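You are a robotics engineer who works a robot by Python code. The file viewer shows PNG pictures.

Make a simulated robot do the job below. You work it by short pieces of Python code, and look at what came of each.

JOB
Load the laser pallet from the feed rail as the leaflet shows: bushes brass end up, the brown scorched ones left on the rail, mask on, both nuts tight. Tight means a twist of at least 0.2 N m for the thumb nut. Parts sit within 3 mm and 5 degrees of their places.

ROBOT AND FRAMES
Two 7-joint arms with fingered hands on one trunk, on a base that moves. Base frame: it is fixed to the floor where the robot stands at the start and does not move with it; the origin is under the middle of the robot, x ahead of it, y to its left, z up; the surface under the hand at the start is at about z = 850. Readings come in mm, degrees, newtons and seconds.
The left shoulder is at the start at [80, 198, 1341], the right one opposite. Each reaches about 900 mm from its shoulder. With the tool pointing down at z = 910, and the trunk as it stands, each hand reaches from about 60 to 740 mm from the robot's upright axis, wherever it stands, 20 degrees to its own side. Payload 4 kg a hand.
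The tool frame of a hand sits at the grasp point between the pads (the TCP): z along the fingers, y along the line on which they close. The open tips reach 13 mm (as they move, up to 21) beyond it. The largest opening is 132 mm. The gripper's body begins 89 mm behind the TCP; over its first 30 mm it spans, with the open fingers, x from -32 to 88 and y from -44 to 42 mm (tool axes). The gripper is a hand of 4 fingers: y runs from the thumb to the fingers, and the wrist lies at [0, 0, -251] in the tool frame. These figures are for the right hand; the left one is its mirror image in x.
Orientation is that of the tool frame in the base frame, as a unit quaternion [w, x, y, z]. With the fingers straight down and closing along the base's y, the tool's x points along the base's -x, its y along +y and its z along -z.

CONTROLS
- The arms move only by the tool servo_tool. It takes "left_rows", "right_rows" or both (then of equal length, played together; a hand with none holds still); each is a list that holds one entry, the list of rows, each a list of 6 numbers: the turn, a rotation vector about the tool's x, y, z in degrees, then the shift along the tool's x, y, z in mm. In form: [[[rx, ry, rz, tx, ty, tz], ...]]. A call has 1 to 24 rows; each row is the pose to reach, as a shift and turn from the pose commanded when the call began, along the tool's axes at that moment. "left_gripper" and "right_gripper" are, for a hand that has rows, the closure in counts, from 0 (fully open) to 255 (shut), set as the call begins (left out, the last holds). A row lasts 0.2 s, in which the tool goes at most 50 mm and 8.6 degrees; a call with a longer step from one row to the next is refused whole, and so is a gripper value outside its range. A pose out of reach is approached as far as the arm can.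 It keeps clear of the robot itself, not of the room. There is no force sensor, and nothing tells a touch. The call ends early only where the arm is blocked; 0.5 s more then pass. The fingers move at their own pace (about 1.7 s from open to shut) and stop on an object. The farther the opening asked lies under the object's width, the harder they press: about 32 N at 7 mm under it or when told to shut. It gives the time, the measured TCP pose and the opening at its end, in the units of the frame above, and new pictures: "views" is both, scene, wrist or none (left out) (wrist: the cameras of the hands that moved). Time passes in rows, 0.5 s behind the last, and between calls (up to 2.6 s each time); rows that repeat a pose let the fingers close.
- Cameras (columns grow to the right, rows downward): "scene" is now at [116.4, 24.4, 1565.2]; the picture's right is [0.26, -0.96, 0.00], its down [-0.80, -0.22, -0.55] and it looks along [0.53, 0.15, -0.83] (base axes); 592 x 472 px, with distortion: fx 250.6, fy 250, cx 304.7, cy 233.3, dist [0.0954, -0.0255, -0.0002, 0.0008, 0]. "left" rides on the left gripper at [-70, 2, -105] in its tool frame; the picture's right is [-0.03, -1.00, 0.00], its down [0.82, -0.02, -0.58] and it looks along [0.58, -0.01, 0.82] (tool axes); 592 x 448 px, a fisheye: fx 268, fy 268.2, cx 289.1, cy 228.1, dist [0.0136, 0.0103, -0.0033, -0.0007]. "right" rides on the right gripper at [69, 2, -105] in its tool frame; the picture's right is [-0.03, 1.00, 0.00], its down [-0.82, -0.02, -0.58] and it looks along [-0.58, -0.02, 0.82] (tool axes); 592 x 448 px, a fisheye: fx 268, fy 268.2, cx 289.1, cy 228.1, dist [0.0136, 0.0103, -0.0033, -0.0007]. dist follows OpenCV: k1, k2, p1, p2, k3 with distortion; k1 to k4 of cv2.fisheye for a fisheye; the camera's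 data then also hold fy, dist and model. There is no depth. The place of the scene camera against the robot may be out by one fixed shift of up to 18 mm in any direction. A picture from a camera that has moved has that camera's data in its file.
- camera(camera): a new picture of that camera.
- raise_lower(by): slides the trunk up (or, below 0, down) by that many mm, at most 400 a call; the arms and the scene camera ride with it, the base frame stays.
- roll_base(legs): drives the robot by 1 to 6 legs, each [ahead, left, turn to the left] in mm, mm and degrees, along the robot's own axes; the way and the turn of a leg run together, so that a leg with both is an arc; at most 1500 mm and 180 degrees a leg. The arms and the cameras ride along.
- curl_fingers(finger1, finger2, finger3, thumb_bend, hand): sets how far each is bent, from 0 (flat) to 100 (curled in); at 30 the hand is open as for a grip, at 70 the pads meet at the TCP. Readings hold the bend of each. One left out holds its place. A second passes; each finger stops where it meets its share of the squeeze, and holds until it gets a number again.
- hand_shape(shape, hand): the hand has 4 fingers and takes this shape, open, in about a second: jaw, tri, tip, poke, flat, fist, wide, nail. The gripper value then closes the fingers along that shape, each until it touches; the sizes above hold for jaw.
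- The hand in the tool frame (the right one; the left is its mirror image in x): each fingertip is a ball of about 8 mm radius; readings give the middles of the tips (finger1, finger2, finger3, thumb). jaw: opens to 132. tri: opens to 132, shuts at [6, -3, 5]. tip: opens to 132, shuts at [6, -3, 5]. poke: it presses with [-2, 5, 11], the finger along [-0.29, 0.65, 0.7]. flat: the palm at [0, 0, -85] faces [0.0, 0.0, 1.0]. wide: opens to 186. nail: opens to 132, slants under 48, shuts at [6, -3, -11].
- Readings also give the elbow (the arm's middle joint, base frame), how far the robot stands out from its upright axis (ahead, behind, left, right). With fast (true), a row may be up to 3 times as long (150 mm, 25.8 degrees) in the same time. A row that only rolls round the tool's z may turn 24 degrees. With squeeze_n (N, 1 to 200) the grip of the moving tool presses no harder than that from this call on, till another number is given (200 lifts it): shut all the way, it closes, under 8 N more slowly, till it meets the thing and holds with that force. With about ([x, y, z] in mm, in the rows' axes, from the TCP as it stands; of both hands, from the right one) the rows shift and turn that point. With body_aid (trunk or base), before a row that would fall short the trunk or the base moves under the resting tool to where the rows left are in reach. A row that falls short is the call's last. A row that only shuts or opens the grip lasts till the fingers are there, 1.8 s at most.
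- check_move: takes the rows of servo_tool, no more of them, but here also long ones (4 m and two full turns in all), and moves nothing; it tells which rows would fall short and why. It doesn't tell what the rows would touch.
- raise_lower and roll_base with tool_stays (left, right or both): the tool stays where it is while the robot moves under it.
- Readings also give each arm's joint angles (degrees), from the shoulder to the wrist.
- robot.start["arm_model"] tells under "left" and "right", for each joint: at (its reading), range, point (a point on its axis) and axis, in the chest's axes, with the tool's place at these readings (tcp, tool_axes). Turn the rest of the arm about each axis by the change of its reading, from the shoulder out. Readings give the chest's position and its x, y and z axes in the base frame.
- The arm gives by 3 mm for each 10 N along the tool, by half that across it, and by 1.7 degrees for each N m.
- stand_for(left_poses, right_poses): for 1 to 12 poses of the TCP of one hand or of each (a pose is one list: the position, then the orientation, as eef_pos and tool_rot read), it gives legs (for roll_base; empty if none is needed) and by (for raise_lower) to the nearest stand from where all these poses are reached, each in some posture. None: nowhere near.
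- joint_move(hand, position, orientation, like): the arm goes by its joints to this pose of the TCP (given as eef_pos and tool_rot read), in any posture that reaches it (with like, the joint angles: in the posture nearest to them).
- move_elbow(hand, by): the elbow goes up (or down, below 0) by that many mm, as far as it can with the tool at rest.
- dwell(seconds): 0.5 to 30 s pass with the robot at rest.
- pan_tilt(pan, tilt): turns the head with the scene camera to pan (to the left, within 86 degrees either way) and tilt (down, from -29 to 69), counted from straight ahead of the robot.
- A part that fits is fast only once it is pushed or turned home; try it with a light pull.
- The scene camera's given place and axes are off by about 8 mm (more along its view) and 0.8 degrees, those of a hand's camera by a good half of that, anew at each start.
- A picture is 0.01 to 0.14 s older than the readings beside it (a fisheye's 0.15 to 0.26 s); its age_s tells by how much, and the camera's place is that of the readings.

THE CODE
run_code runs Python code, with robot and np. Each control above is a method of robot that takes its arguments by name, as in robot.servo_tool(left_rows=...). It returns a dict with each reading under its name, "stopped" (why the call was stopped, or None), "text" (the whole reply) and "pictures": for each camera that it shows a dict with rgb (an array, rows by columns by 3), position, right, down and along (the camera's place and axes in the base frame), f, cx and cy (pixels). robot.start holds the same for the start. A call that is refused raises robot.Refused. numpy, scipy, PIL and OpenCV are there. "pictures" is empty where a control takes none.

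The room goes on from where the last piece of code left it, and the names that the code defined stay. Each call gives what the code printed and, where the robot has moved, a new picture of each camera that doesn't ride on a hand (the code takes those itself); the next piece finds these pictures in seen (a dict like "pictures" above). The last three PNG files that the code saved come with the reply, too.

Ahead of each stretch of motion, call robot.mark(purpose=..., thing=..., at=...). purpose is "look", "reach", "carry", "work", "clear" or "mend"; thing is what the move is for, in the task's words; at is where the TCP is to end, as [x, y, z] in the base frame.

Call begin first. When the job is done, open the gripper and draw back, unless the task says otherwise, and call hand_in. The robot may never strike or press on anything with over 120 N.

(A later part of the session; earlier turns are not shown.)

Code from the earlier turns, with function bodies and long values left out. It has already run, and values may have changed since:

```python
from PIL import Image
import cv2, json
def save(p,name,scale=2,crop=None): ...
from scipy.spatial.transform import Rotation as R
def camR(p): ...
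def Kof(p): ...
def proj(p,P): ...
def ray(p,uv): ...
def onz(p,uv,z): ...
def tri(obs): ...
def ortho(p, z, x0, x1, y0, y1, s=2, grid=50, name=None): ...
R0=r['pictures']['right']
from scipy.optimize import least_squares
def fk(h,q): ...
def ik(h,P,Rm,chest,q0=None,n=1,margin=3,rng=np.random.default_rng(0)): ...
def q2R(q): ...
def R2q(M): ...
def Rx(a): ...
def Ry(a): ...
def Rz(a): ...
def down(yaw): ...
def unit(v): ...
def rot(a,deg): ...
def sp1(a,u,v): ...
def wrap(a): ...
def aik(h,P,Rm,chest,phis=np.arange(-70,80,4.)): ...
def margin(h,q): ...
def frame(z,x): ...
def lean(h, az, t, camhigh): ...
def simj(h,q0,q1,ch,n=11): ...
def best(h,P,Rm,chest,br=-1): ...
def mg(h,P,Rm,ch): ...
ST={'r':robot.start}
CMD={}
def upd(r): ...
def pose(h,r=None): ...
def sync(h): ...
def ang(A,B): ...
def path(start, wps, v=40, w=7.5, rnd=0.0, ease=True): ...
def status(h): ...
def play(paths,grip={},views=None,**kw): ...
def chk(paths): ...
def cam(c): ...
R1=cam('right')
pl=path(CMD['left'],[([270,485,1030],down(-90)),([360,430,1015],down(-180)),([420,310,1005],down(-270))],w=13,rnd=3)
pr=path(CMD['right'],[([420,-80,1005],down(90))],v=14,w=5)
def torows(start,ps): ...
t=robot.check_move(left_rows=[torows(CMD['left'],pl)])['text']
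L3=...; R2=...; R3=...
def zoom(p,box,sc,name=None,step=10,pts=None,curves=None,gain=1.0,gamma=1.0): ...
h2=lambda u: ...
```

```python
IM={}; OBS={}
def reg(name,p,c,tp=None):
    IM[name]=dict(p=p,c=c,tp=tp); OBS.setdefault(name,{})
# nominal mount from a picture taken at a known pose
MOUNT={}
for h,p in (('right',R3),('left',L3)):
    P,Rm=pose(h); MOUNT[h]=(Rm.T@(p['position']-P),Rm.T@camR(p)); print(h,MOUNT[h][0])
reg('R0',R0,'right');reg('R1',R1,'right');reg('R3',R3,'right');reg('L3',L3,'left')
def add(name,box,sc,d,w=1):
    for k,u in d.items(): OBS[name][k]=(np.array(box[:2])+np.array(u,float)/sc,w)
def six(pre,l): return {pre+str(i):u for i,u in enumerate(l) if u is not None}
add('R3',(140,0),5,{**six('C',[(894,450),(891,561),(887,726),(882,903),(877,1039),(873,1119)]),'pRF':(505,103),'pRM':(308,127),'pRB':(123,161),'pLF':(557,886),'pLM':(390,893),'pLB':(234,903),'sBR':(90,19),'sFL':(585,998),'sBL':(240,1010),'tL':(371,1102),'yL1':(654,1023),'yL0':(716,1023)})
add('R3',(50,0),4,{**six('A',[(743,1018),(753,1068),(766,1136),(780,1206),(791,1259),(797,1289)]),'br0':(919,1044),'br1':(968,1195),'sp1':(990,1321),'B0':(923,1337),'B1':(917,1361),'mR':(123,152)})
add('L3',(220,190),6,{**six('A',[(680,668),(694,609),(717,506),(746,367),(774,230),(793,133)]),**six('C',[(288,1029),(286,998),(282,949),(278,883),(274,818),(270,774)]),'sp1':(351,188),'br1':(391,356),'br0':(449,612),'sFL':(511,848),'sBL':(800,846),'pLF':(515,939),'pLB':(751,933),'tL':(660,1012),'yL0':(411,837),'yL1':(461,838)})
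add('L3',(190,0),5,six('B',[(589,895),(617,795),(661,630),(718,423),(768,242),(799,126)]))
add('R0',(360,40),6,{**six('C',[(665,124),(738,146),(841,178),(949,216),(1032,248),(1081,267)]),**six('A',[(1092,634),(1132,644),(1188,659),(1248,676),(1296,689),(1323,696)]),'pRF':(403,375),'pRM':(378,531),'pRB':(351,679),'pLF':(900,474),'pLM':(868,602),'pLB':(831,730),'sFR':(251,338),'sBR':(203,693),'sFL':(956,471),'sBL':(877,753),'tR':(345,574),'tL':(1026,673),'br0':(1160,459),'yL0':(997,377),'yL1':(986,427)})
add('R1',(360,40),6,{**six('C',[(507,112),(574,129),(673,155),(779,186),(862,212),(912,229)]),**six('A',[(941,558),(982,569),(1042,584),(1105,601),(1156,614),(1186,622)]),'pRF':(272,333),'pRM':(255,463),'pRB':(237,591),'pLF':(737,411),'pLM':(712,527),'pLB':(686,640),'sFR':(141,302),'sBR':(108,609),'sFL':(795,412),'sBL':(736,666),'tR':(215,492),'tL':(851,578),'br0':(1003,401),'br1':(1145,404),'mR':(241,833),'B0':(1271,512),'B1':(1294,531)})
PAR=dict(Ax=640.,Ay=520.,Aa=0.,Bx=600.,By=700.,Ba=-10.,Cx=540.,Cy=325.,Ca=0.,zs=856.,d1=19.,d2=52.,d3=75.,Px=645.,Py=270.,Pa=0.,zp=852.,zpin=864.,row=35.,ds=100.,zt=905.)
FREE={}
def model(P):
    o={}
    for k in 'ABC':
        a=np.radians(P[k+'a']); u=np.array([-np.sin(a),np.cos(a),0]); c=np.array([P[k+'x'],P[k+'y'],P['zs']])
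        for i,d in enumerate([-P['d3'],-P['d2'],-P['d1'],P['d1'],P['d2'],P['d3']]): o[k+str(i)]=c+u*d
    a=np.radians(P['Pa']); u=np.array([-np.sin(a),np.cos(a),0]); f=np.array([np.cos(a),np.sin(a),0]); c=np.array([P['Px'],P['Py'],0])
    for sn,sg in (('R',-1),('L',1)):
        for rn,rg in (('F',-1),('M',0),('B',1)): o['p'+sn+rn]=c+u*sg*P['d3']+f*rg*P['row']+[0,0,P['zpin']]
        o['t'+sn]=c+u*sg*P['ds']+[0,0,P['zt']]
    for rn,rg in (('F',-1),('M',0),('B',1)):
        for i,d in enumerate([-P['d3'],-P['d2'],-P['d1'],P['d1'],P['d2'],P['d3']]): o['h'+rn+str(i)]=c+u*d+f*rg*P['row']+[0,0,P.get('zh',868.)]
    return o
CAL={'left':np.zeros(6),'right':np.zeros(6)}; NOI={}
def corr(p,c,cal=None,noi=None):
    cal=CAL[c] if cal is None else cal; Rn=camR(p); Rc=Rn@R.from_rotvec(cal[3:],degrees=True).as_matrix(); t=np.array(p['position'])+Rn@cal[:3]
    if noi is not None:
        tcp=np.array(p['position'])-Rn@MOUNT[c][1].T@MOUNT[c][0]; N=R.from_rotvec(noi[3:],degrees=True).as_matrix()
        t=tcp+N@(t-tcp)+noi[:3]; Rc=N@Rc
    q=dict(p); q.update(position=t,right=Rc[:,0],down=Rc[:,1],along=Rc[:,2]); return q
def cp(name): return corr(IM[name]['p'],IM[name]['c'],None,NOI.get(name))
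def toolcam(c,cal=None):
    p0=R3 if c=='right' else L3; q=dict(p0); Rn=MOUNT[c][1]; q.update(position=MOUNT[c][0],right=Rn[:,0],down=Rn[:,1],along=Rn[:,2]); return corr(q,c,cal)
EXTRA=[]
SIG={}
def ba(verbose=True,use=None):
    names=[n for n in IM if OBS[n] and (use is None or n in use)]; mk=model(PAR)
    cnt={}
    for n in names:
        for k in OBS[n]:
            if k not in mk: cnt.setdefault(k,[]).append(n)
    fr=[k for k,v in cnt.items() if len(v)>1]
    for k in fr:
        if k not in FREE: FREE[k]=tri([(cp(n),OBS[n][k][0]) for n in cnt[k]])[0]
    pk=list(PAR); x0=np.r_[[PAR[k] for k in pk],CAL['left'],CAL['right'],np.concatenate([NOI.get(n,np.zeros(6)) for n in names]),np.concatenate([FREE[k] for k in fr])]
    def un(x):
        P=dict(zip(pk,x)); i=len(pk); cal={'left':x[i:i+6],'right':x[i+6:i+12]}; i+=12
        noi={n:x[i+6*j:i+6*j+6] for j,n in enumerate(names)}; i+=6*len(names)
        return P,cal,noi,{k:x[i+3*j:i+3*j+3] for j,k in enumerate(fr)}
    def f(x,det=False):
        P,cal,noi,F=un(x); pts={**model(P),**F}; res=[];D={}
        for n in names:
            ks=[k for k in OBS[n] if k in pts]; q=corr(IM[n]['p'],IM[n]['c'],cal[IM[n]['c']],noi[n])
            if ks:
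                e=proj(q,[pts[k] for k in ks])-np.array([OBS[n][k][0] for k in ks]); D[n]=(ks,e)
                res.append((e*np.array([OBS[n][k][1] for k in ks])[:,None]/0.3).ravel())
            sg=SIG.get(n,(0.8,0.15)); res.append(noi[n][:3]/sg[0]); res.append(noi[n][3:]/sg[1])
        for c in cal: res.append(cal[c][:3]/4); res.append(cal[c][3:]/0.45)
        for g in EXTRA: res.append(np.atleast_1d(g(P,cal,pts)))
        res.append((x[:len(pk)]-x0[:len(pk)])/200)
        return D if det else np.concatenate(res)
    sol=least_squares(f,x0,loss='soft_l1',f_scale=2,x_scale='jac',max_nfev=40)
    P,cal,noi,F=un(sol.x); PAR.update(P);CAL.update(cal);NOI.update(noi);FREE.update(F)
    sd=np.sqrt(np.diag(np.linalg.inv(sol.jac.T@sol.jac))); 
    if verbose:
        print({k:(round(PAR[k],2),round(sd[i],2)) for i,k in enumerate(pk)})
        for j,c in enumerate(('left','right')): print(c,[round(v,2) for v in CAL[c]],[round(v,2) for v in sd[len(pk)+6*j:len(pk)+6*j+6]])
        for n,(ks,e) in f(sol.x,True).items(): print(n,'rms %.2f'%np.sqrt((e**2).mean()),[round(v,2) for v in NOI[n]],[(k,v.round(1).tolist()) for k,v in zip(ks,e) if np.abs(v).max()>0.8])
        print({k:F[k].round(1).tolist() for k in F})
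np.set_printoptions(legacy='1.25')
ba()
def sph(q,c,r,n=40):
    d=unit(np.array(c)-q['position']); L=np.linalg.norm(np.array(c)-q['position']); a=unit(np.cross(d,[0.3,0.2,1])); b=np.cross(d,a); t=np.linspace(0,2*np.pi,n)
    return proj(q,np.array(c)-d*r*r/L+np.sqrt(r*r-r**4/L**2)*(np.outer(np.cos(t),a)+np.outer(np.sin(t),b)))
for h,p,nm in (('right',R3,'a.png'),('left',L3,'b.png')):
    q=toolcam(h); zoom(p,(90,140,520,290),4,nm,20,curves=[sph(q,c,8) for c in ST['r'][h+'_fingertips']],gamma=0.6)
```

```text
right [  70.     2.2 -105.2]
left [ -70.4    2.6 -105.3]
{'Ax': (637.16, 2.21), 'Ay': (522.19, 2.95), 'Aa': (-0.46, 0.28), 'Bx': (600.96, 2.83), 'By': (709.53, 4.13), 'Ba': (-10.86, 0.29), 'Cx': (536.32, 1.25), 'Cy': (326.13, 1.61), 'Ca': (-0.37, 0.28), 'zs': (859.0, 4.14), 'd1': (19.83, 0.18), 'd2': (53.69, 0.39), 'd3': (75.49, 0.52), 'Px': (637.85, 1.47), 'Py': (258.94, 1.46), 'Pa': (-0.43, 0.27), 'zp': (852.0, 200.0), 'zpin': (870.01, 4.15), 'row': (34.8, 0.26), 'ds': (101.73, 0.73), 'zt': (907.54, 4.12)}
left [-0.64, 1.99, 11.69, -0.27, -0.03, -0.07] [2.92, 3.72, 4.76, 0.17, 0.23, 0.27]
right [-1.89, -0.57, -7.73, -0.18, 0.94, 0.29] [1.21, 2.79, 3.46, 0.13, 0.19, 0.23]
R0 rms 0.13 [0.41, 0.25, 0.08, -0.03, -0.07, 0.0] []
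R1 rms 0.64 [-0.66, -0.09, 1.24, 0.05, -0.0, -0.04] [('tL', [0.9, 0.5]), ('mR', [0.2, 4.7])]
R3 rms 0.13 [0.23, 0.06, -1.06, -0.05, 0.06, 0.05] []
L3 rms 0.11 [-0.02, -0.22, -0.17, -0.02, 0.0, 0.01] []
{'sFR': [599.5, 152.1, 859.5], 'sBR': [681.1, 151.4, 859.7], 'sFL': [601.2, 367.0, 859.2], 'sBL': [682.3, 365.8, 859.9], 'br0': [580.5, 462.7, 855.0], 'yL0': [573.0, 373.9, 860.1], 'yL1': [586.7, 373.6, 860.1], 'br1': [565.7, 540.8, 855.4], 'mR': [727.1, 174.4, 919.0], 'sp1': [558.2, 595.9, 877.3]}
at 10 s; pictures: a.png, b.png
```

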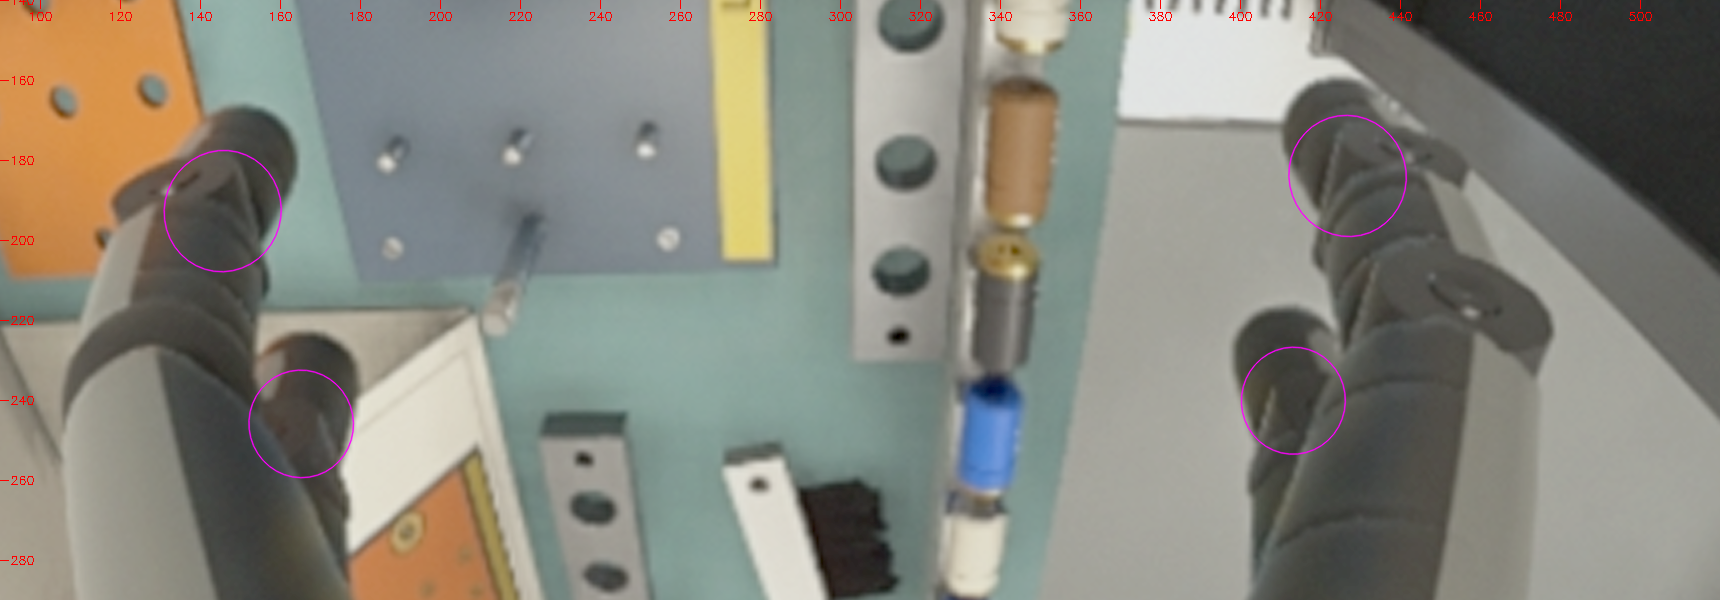

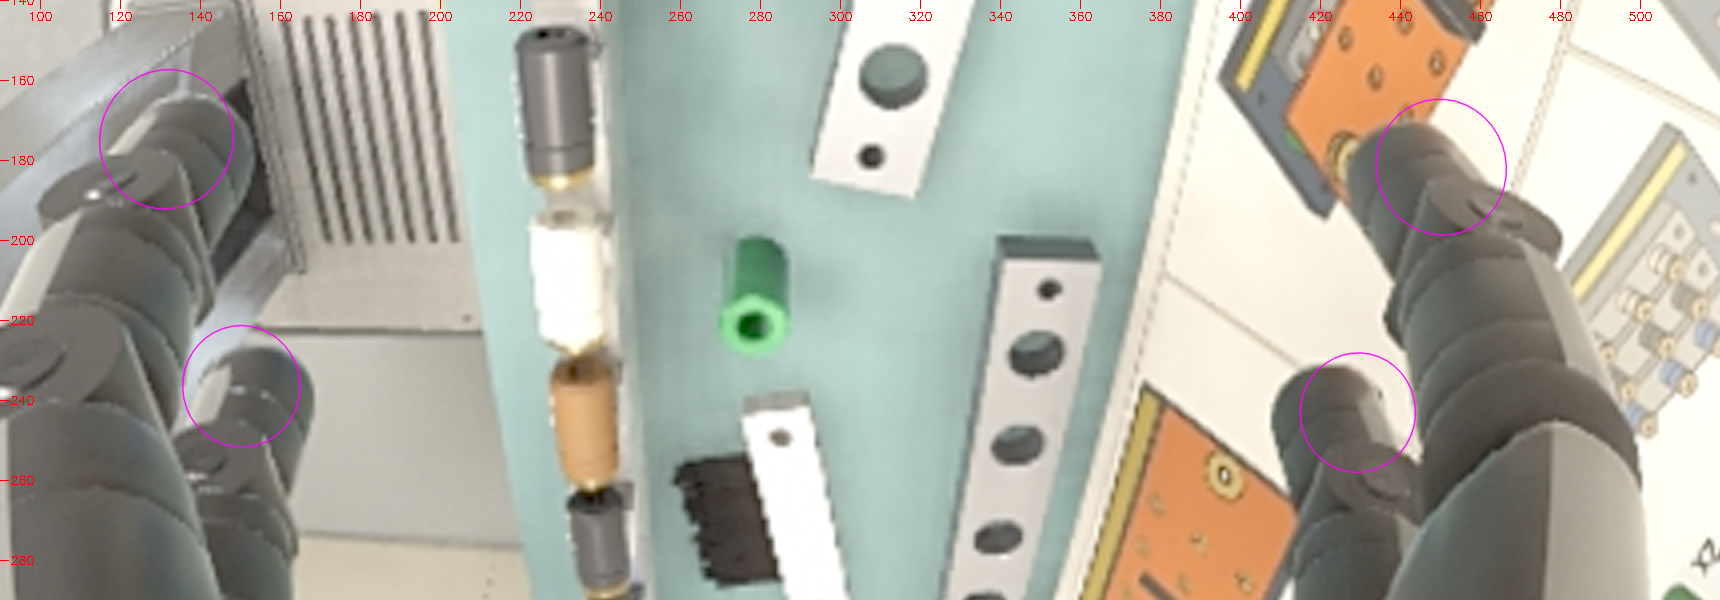

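```python
OBS['R1'].pop('mR'); FREE.pop('mR')
TIPO={'right':[((18,-74,5),[(205,125),(225,111),(248,107),(272,114),(290,136),(297,162),(292,186)]),((-18,-74,5),[(268,348),(285,336),(305,333),(330,338),(350,357),(358,382)]),((18,74,5),[(1284,130),(1288,108),(1305,87),(1335,78),(1362,83),(1380,97)]),((-18,74,5),[(1233,355),(1240,330),(1260,312),(1287,307),(1312,315),(1330,335)])],
'left':[((-18,74,5),[(133,120),(155,99),(185,92),(215,101),(240,122),(251,150),(246,178)]),((18,74,5),[(205,375),(228,353),(255,347),(285,355),(308,378),(314,405)]),((-18,-74,5),[(1349,185),(1353,155),(1375,131),(1405,123),(1435,130),(1458,150)]),((18,-74,5),[(1272,420),(1278,393),(1297,373),(1325,365),(1352,372),(1372,390)])]}
PAR['rt']=8.
def tipres(P,cal,pts):
    o=[]
    for h in TIPO:
        q=toolcam(h,cal[h])
        for c,us in TIPO[h]:
            d=ray(q,np.array(us)/4+[90,140]); v=np.array(c)-q['position']
            o.append((np.linalg.norm(np.cross(d,v),axis=1)-P['rt'])/0.6)
    return np.concatenate(o)
EXTRA[:]=[tipres]
ba(); print(tipres(PAR,CAL,None)*0.6)
for h,p,nm in (('right',R3,'a.png'),('left',L3,'b.png')):
    q=toolcam(h); print(h,q['position']); zoom(p,(90,140,520,290),4,nm,20,curves=[sph(q,c,PAR['rt']) for c,_ in TIPO[h]],gamma=0.6)
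```

```text
{'Ax': (639.04, 0.66), 'Ay': (526.2, 0.64), 'Aa': (-0.43, 0.14), 'Bx': (602.47, 0.79), 'By': (715.02, 0.8), 'Ba': (-10.83, 0.15), 'Cx': (537.46, 0.6), 'Cy': (328.67, 0.53), 'Ca': (-0.35, 0.13), 'zs': (861.41, 0.89), 'd1': (19.99, 0.13), 'd2': (54.13, 0.15), 'd3': (76.15, 0.15), 'Px': (639.94, 0.58), 'Py': (260.83, 0.51), 'Pa': (-0.38, 0.1), 'zp': (852.0, 200.0), 'zpin': (872.56, 0.92), 'row': (35.1, 0.13), 'ds': (102.7, 0.3), 'zt': (910.44, 0.91), 'rt': (8.13, 0.22)}
left [0.16, -0.19, 5.4, -0.24, 0.06, 0.01] [0.63, 0.5, 0.38, 0.16, 0.2, 0.12]
right [-2.48, 5.15, -10.38, -0.03, 0.97, 0.32] [0.41, 0.47, 0.43, 0.12, 0.12, 0.09]
R0 rms 0.14 [-0.15, 0.55, 0.02, -0.08, -0.07, 0.06] []
R1 rms 0.20 [-1.05, 0.18, 0.88, 0.07, 0.03, -0.0] [('tL', [1.0, 0.5])]
R3 rms 0.12 [1.1, -0.89, -1.36, -0.02, 0.04, 0.08] []
L3 rms 0.11 [0.12, 0.08, 0.25, -0.06, 0.03, 0.04] []
{'sFR': [601.4, 153.2, 861.8], 'sBR': [683.6, 152.3, 862.3], 'sFL': [602.9, 369.9, 861.6], 'sBL': [684.7, 368.6, 862.3], 'br0': [582.0, 466.3, 857.4], 'yL0': [574.4, 376.9, 862.6], 'yL1': [588.3, 376.5, 862.6], 'br1': [567.0, 545.0, 857.7], 'sp1': [559.4, 600.5, 879.7]}
[-0.4  0.   0.3  0.5  0.1 -0.1 -0.4 -0.2 -0.2 -0.4 -0.2 -0.1  0.  -0.2  0.3  0.6  0.5  0.5  0.3 -0.1  0.1 -0.  -0.2 -0.1 -0.1  0.3  0.5  0.4  0.1  0.2  0.2
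 -0.3 -0.3 -0.6 -0.7 -0.5  0.1  0.3 -0.5  0.2  0.4  0.3  0.2  0.  -0.1  0.1  0.  -0.2 -0.3 -0.4]
right [  71.8   -0.3 -116.7]
left [ -67.5    2.3 -100.8]
at 10 s; pictures: a.png, b.png
```

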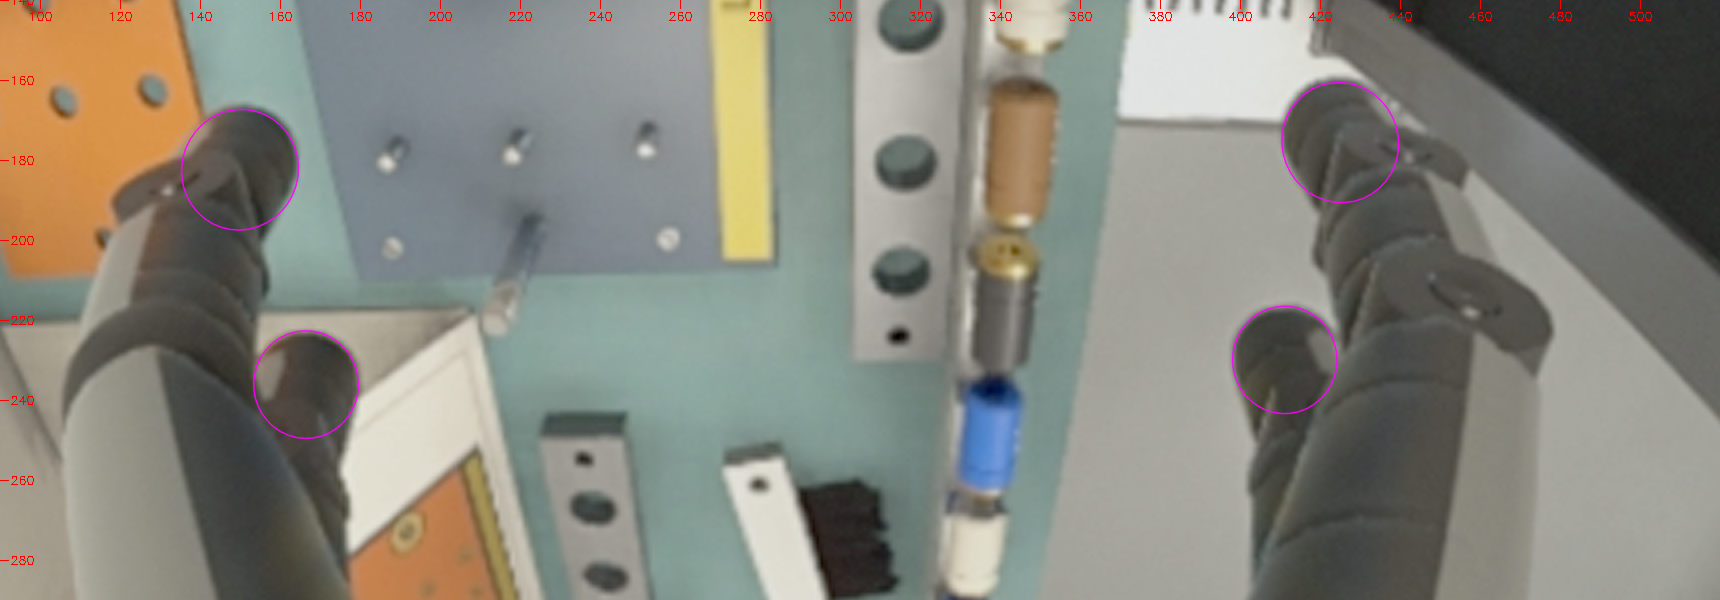

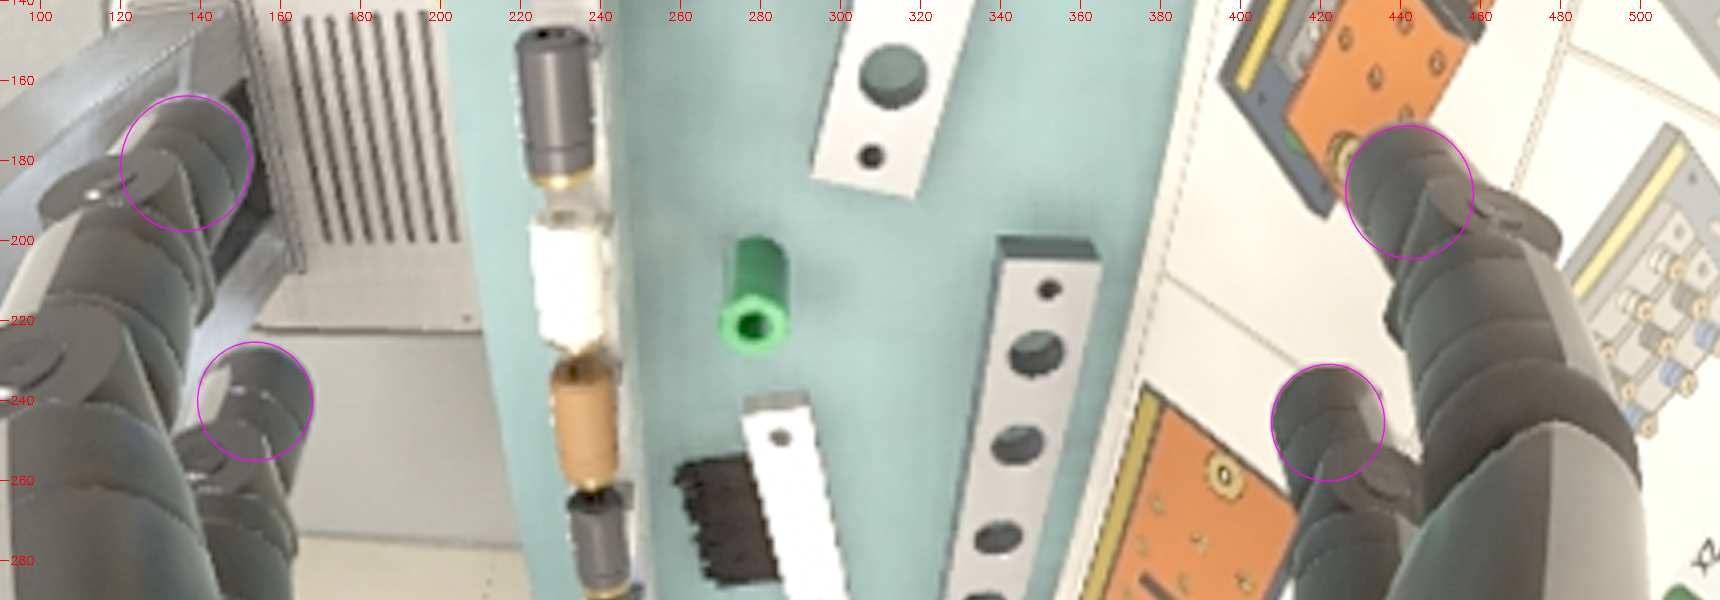

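```python
from scipy.ndimage import map_coordinates
def samp(p,uv):
    uv=np.asarray(uv); return np.stack([map_coordinates(p['rgb'][...,c].astype(float),[uv[...,1],uv[...,0]],order=3,mode='nearest') for c in range(3)],-1)
def fitcirc(q,C,r,span=2.0,axes=None,n=36,sel=None,it=2,fixr=False):
    C=np.array(C,float); a,b=axes if axes is not None else (np.array([1.,0,0]),np.array([0,1.,0]))
    t=np.linspace(0,2*np.pi,n,endpoint=False) if sel is None else np.radians(sel)
    for k in range(it):
        rs=r+np.linspace(-span,span,41); dirs=np.outer(np.cos(t),a)+np.outer(np.sin(t),b)
        X=C+dirs[:,None,:]*rs[None,:,None]; v=samp(q,proj(q,X.reshape(-1,3)).reshape(len(t),-1,2))
        g=np.linalg.norm(np.gradient(v,axis=1),axis=2); i=g.argmax(1); ro=rs[i]; ok=(i>0)&(i<40)
        A=np.c_[np.cos(t),np.sin(t),np.ones(len(t))*(0 if fixr else 1)][ok]
        so=least_squares(lambda x:A@x-(ro[ok]-r),np.zeros(3),loss='cauchy',f_scale=0.25)
        C=C+a*so.x[0]+b*so.x[1]; r=r+so.x[2]
    return C,r,np.median(np.abs(so.fun))
M=model(PAR); qR=cp('R3'); qL=cp('L3')
for k,q in (('C',qR),('B',qL),('A',qL)):
    for i in range(6):
        C,rr,e=fitcirc(q,M[k+str(i)],3.3 if i in(0,5) else 8.8,1.5); print(k,i,C-M[k+str(i)],round(2*rr,2),round(e,2))
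print('strip C corners',onz(qR,np.array([(820,404),(966,406),(816,1150),(932,1150)])/5+[140,0],861.4))
print('strip B corners',onz(qL,np.array([(735,59),(887,107),(514,920),(643,946)])/5+[190,0],861.4))
print('leaflet bottom L',onz(qL,[h2((813,14)),h2((692,637)),h2((760,375))],849.5),'R',onz(qR,[h2((417,437)),h2((483,690))],849.5))
ortho(qR,861.4,470,700,180,440,5,10,'a.png'); ortho(qL,861.4,470,720,560,840,5,10,'b.png')
zoom(R2,(190,270,270,350),12,'c.png',10)
```

```text
C 0 [-0.1  0.1  0. ] 6.82 0.08
C 1 [-0.   0.1  0. ] 17.24 0.07
C 2 [-0.2  0.1  0. ] 17.29 0.08
C 3 [0.  0.2 0. ] 17.22 0.08
C 4 [0.1 0.2 0. ] 16.82 0.13
C 5 [0.  0.4 0. ] 6.53 0.09
B 0 [ 0.  -0.3  0. ] 7.03 0.06
B 1 [ 0.  -0.1  0. ] 17.21 0.08
B 2 [-0.  -0.1  0. ] 17.27 0.14
B 3 [ 0.1 -0.2  0. ] 17.25 0.08
B 4 [ 0.  -0.2  0. ] 17.26 0.08
B 5 [-0.  -0.1  0. ] 7.24 0.07
A 0 [ 0.1 -0.2  0. ] 5.75 0.19
A 1 [ 0.1 -0.4  0. ] 16.72 0.11
A 2 [ 0.1 -0.1  0. ] 16.59 0.22
A 3 [-0.1 -0.3  0. ] 16.76 0.15
A 4 [-0.   0.1  0. ] 16.57 0.14
A 5 [ 0.1 -0.3  0. ] 6.77 0.06
strip C corners [[550.7 243.6 861.4]
 [523.3 243.6 861.4]
 [551.4 413.4 861.4]
 [523.2 414.4 861.4]]
strip B corners [[605.3 800.7 861.4]
 [631.9 795.5 861.4]
 [573.3 634.1 861.4]
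 [600.  629.  861.4]]
leaflet bottom L [[671.2 819.2 849.5]
 [669.8 389.2 849.5]
 [670.2 628.6 849.5]] R [[668.8 400.2 849.5]
 [670.4 700.4 849.5]]
at 10 s; pictures: a.png, b.png, c.png
```

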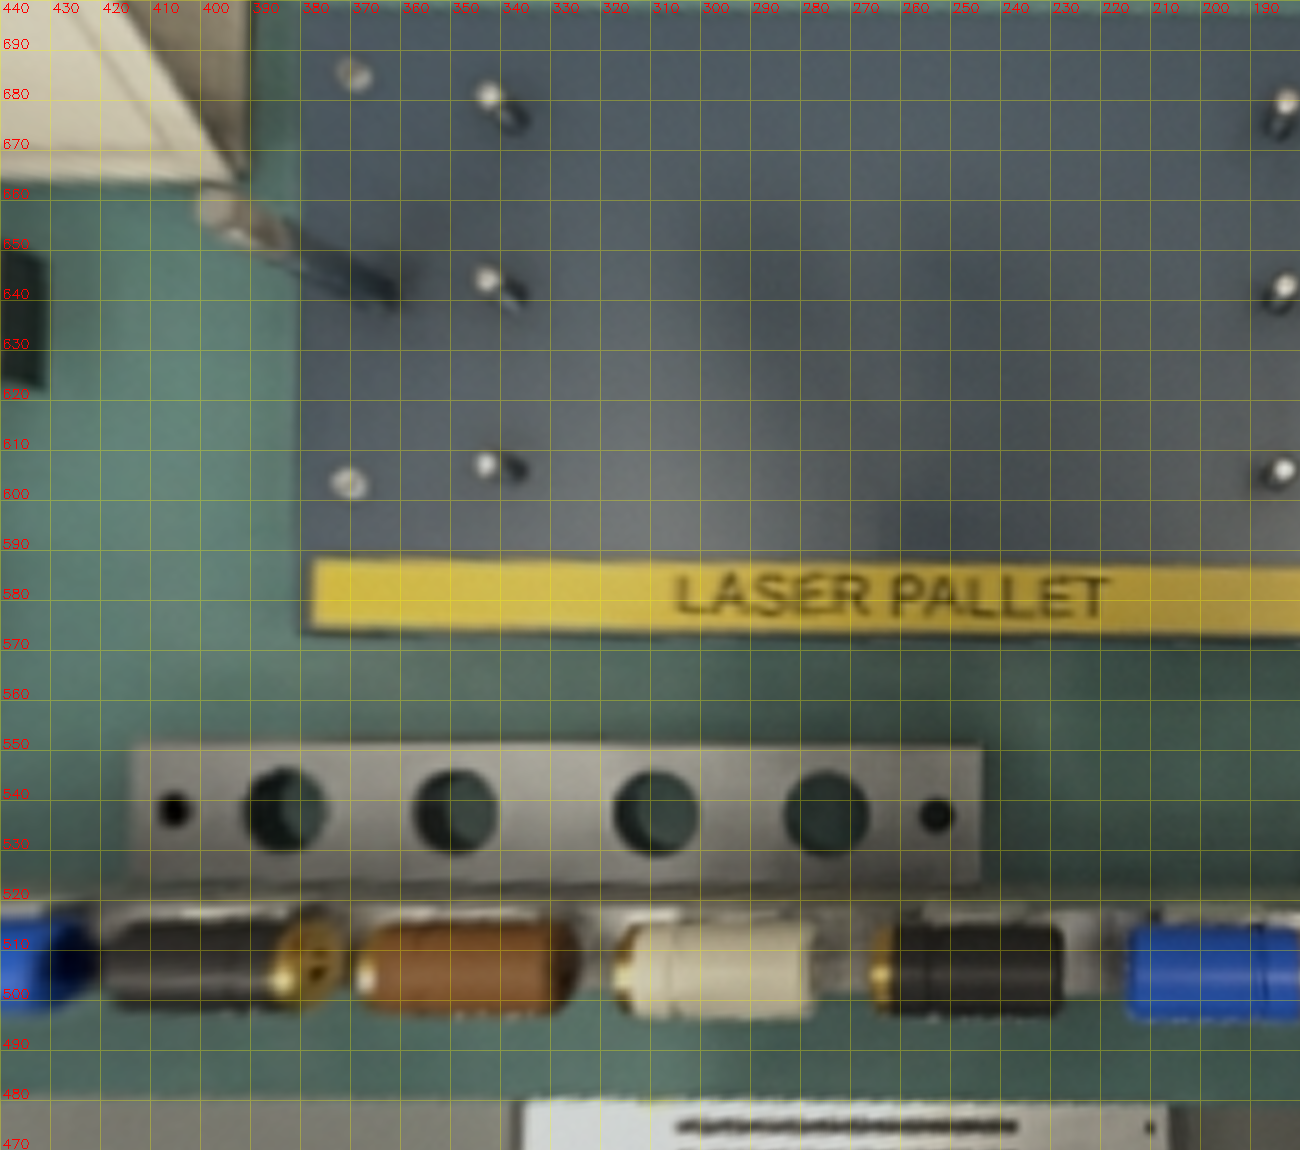

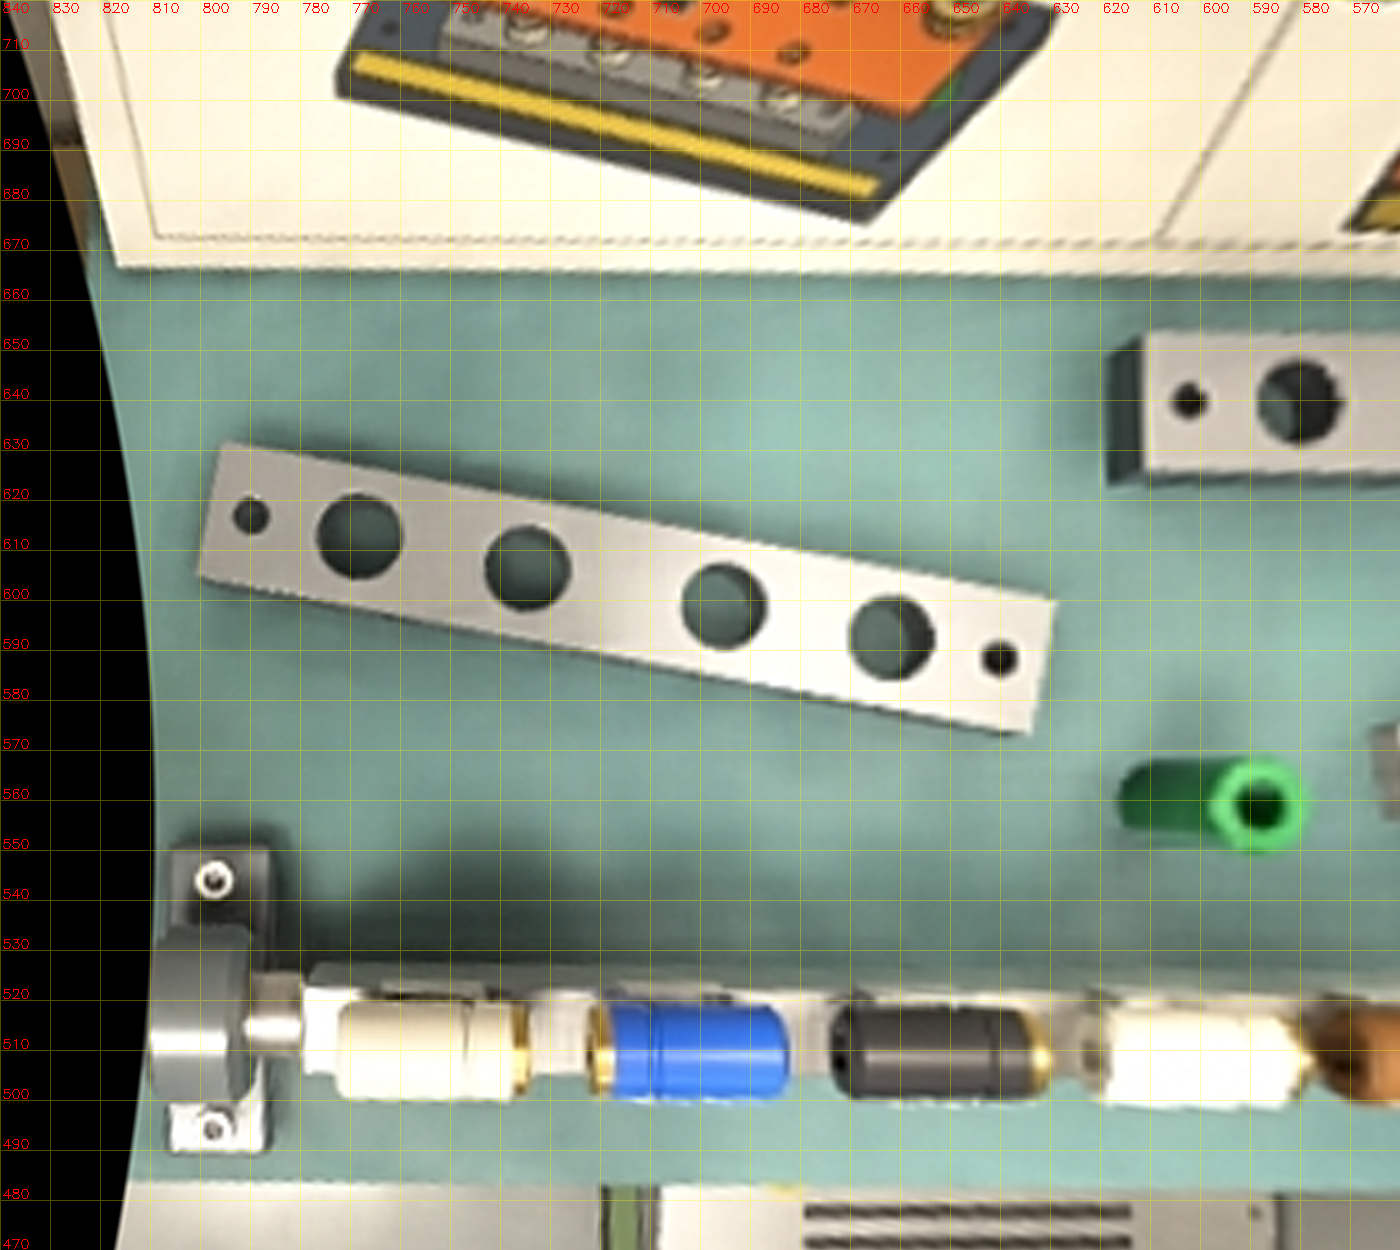

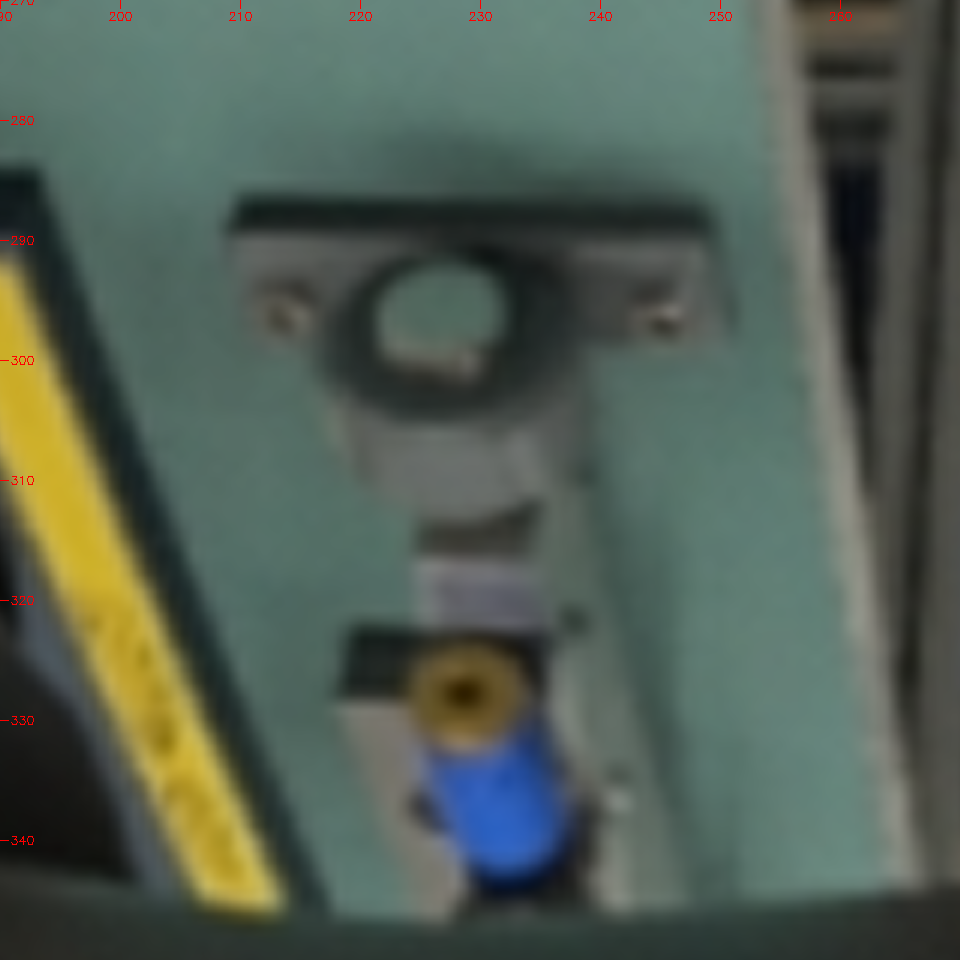

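```python
robot.mark(purpose='reach',thing='nest strip',at=[602,715,865])
r=upd(robot.hand_shape(shape='tip',hand='left'))
for k in ('left_finger_gap','left_bend','left_fingertips','left_eef_pos'): print(k,r[k])
L4=cam('left'); save(L4,'a.png',2)
save(cam('scene'),'b.png',6,(150,150,330,330))
```

```text
left_finger_gap 131.8
left_bend [30.0, 30.0, 30.0, 30.0]
left_fingertips [[-17.6, 73.9, 4.6], [18.4, 74.0, 5.4], [18.5, -74.4, 5.0], [-17.9, -73.9, 5.3]]
left_eef_pos [568.1, 685.0, 1005.9]
at 11 s; pictures: scene, a.png, b.png
```

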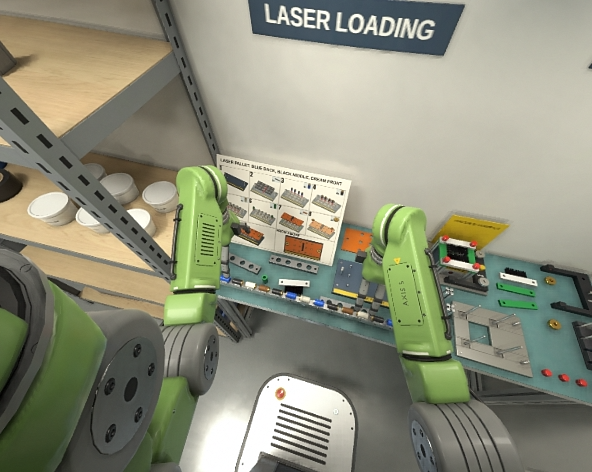

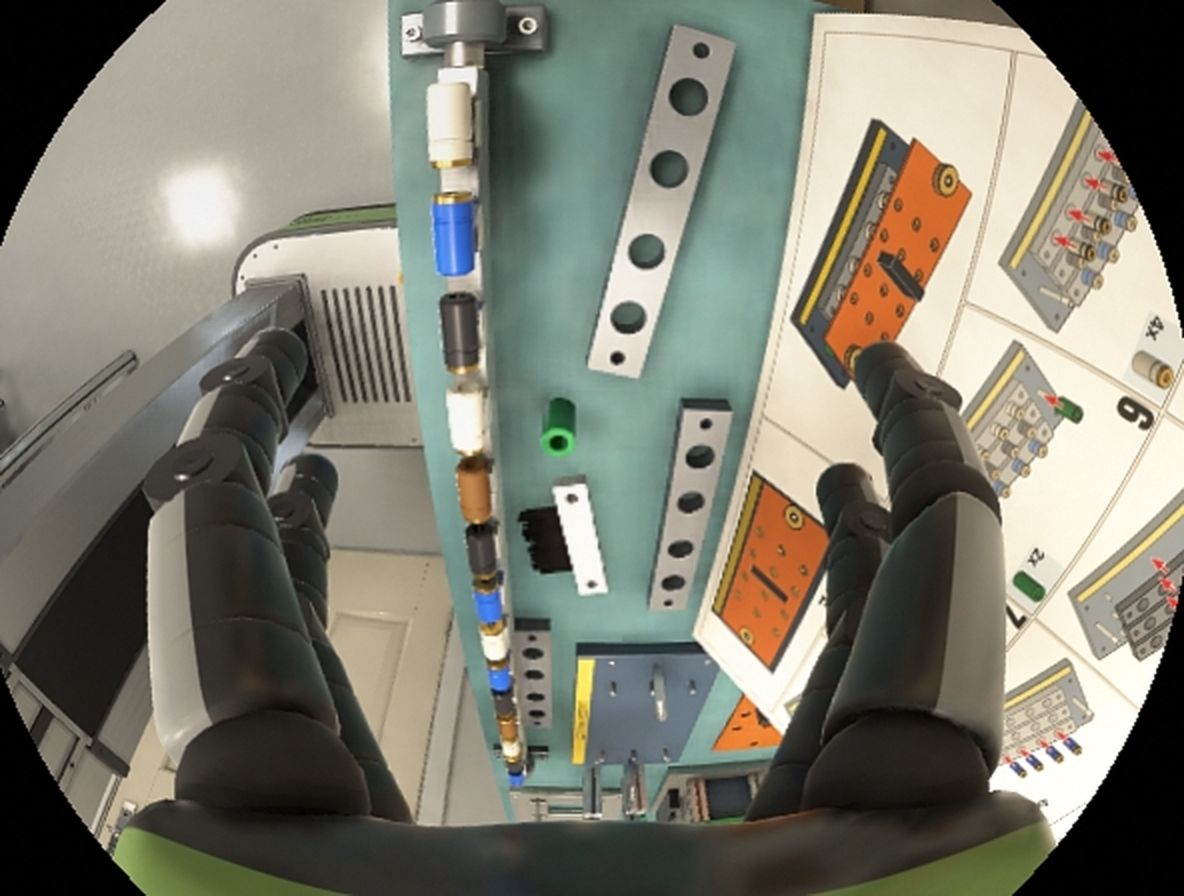

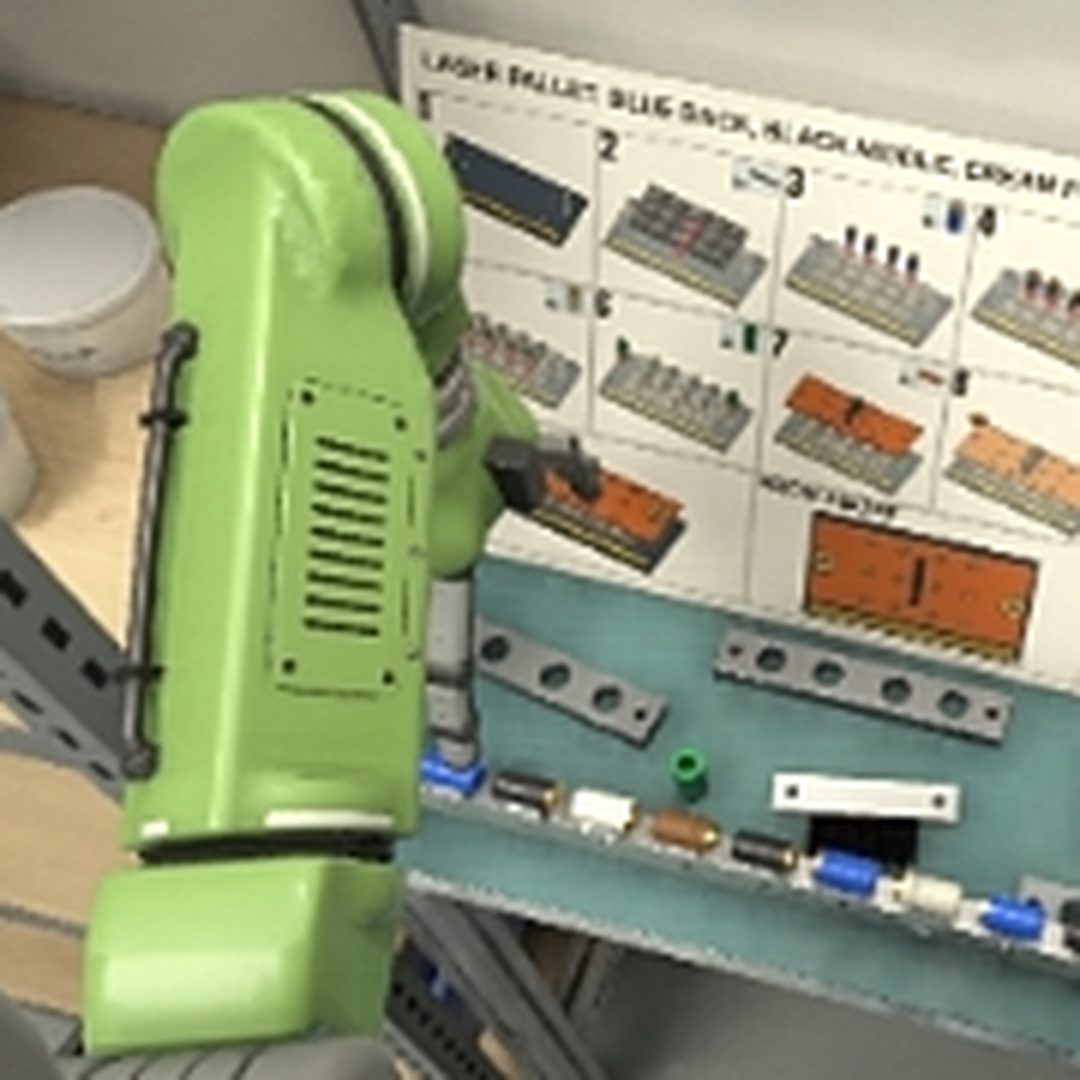

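```python
def tips(h): return np.array(ST['r'][h+'_fingertips'],float)
p=path(CMD['left'],[([594,716,925],down(180+PAR['Ba']))],v=30)
chk({'left':p})
r=play({'left':p},grip={'left':77})
print(tips('left'),r['left_bend'])
L5=cam('left'); save(L5,'a.png',2)
R5=cam('right'); save(R5,'b.png',2)
```

```text
left 12 every row is in reach
left fingertips at the last pose, as now bent (base frame): [[562.0, 646.0, 921.0], [597.0, 639.0, 921.0], [625.0, 785.0, 921.0], [590.0, 791.0, 921.0]]
left t 13.9 P [594.2 715.3 926.2] err [ 0.2 -0.7  1.2] rot err [-0.2  0.   0.3] gap 90.3 q [ 21.1 -17.5  57.9  63.6 132.6 130.8  10.8] stopped None
[[-17.2  54.5   4.5]
 [ 18.1  53.7   5.3]
 [ 17.7 -54.2   3.8]
 [-18.2 -54.1   5.4]] [42.0, 42.0, 42.0, 43.0]
at 14 s; pictures: scene, a.png, b.png
```

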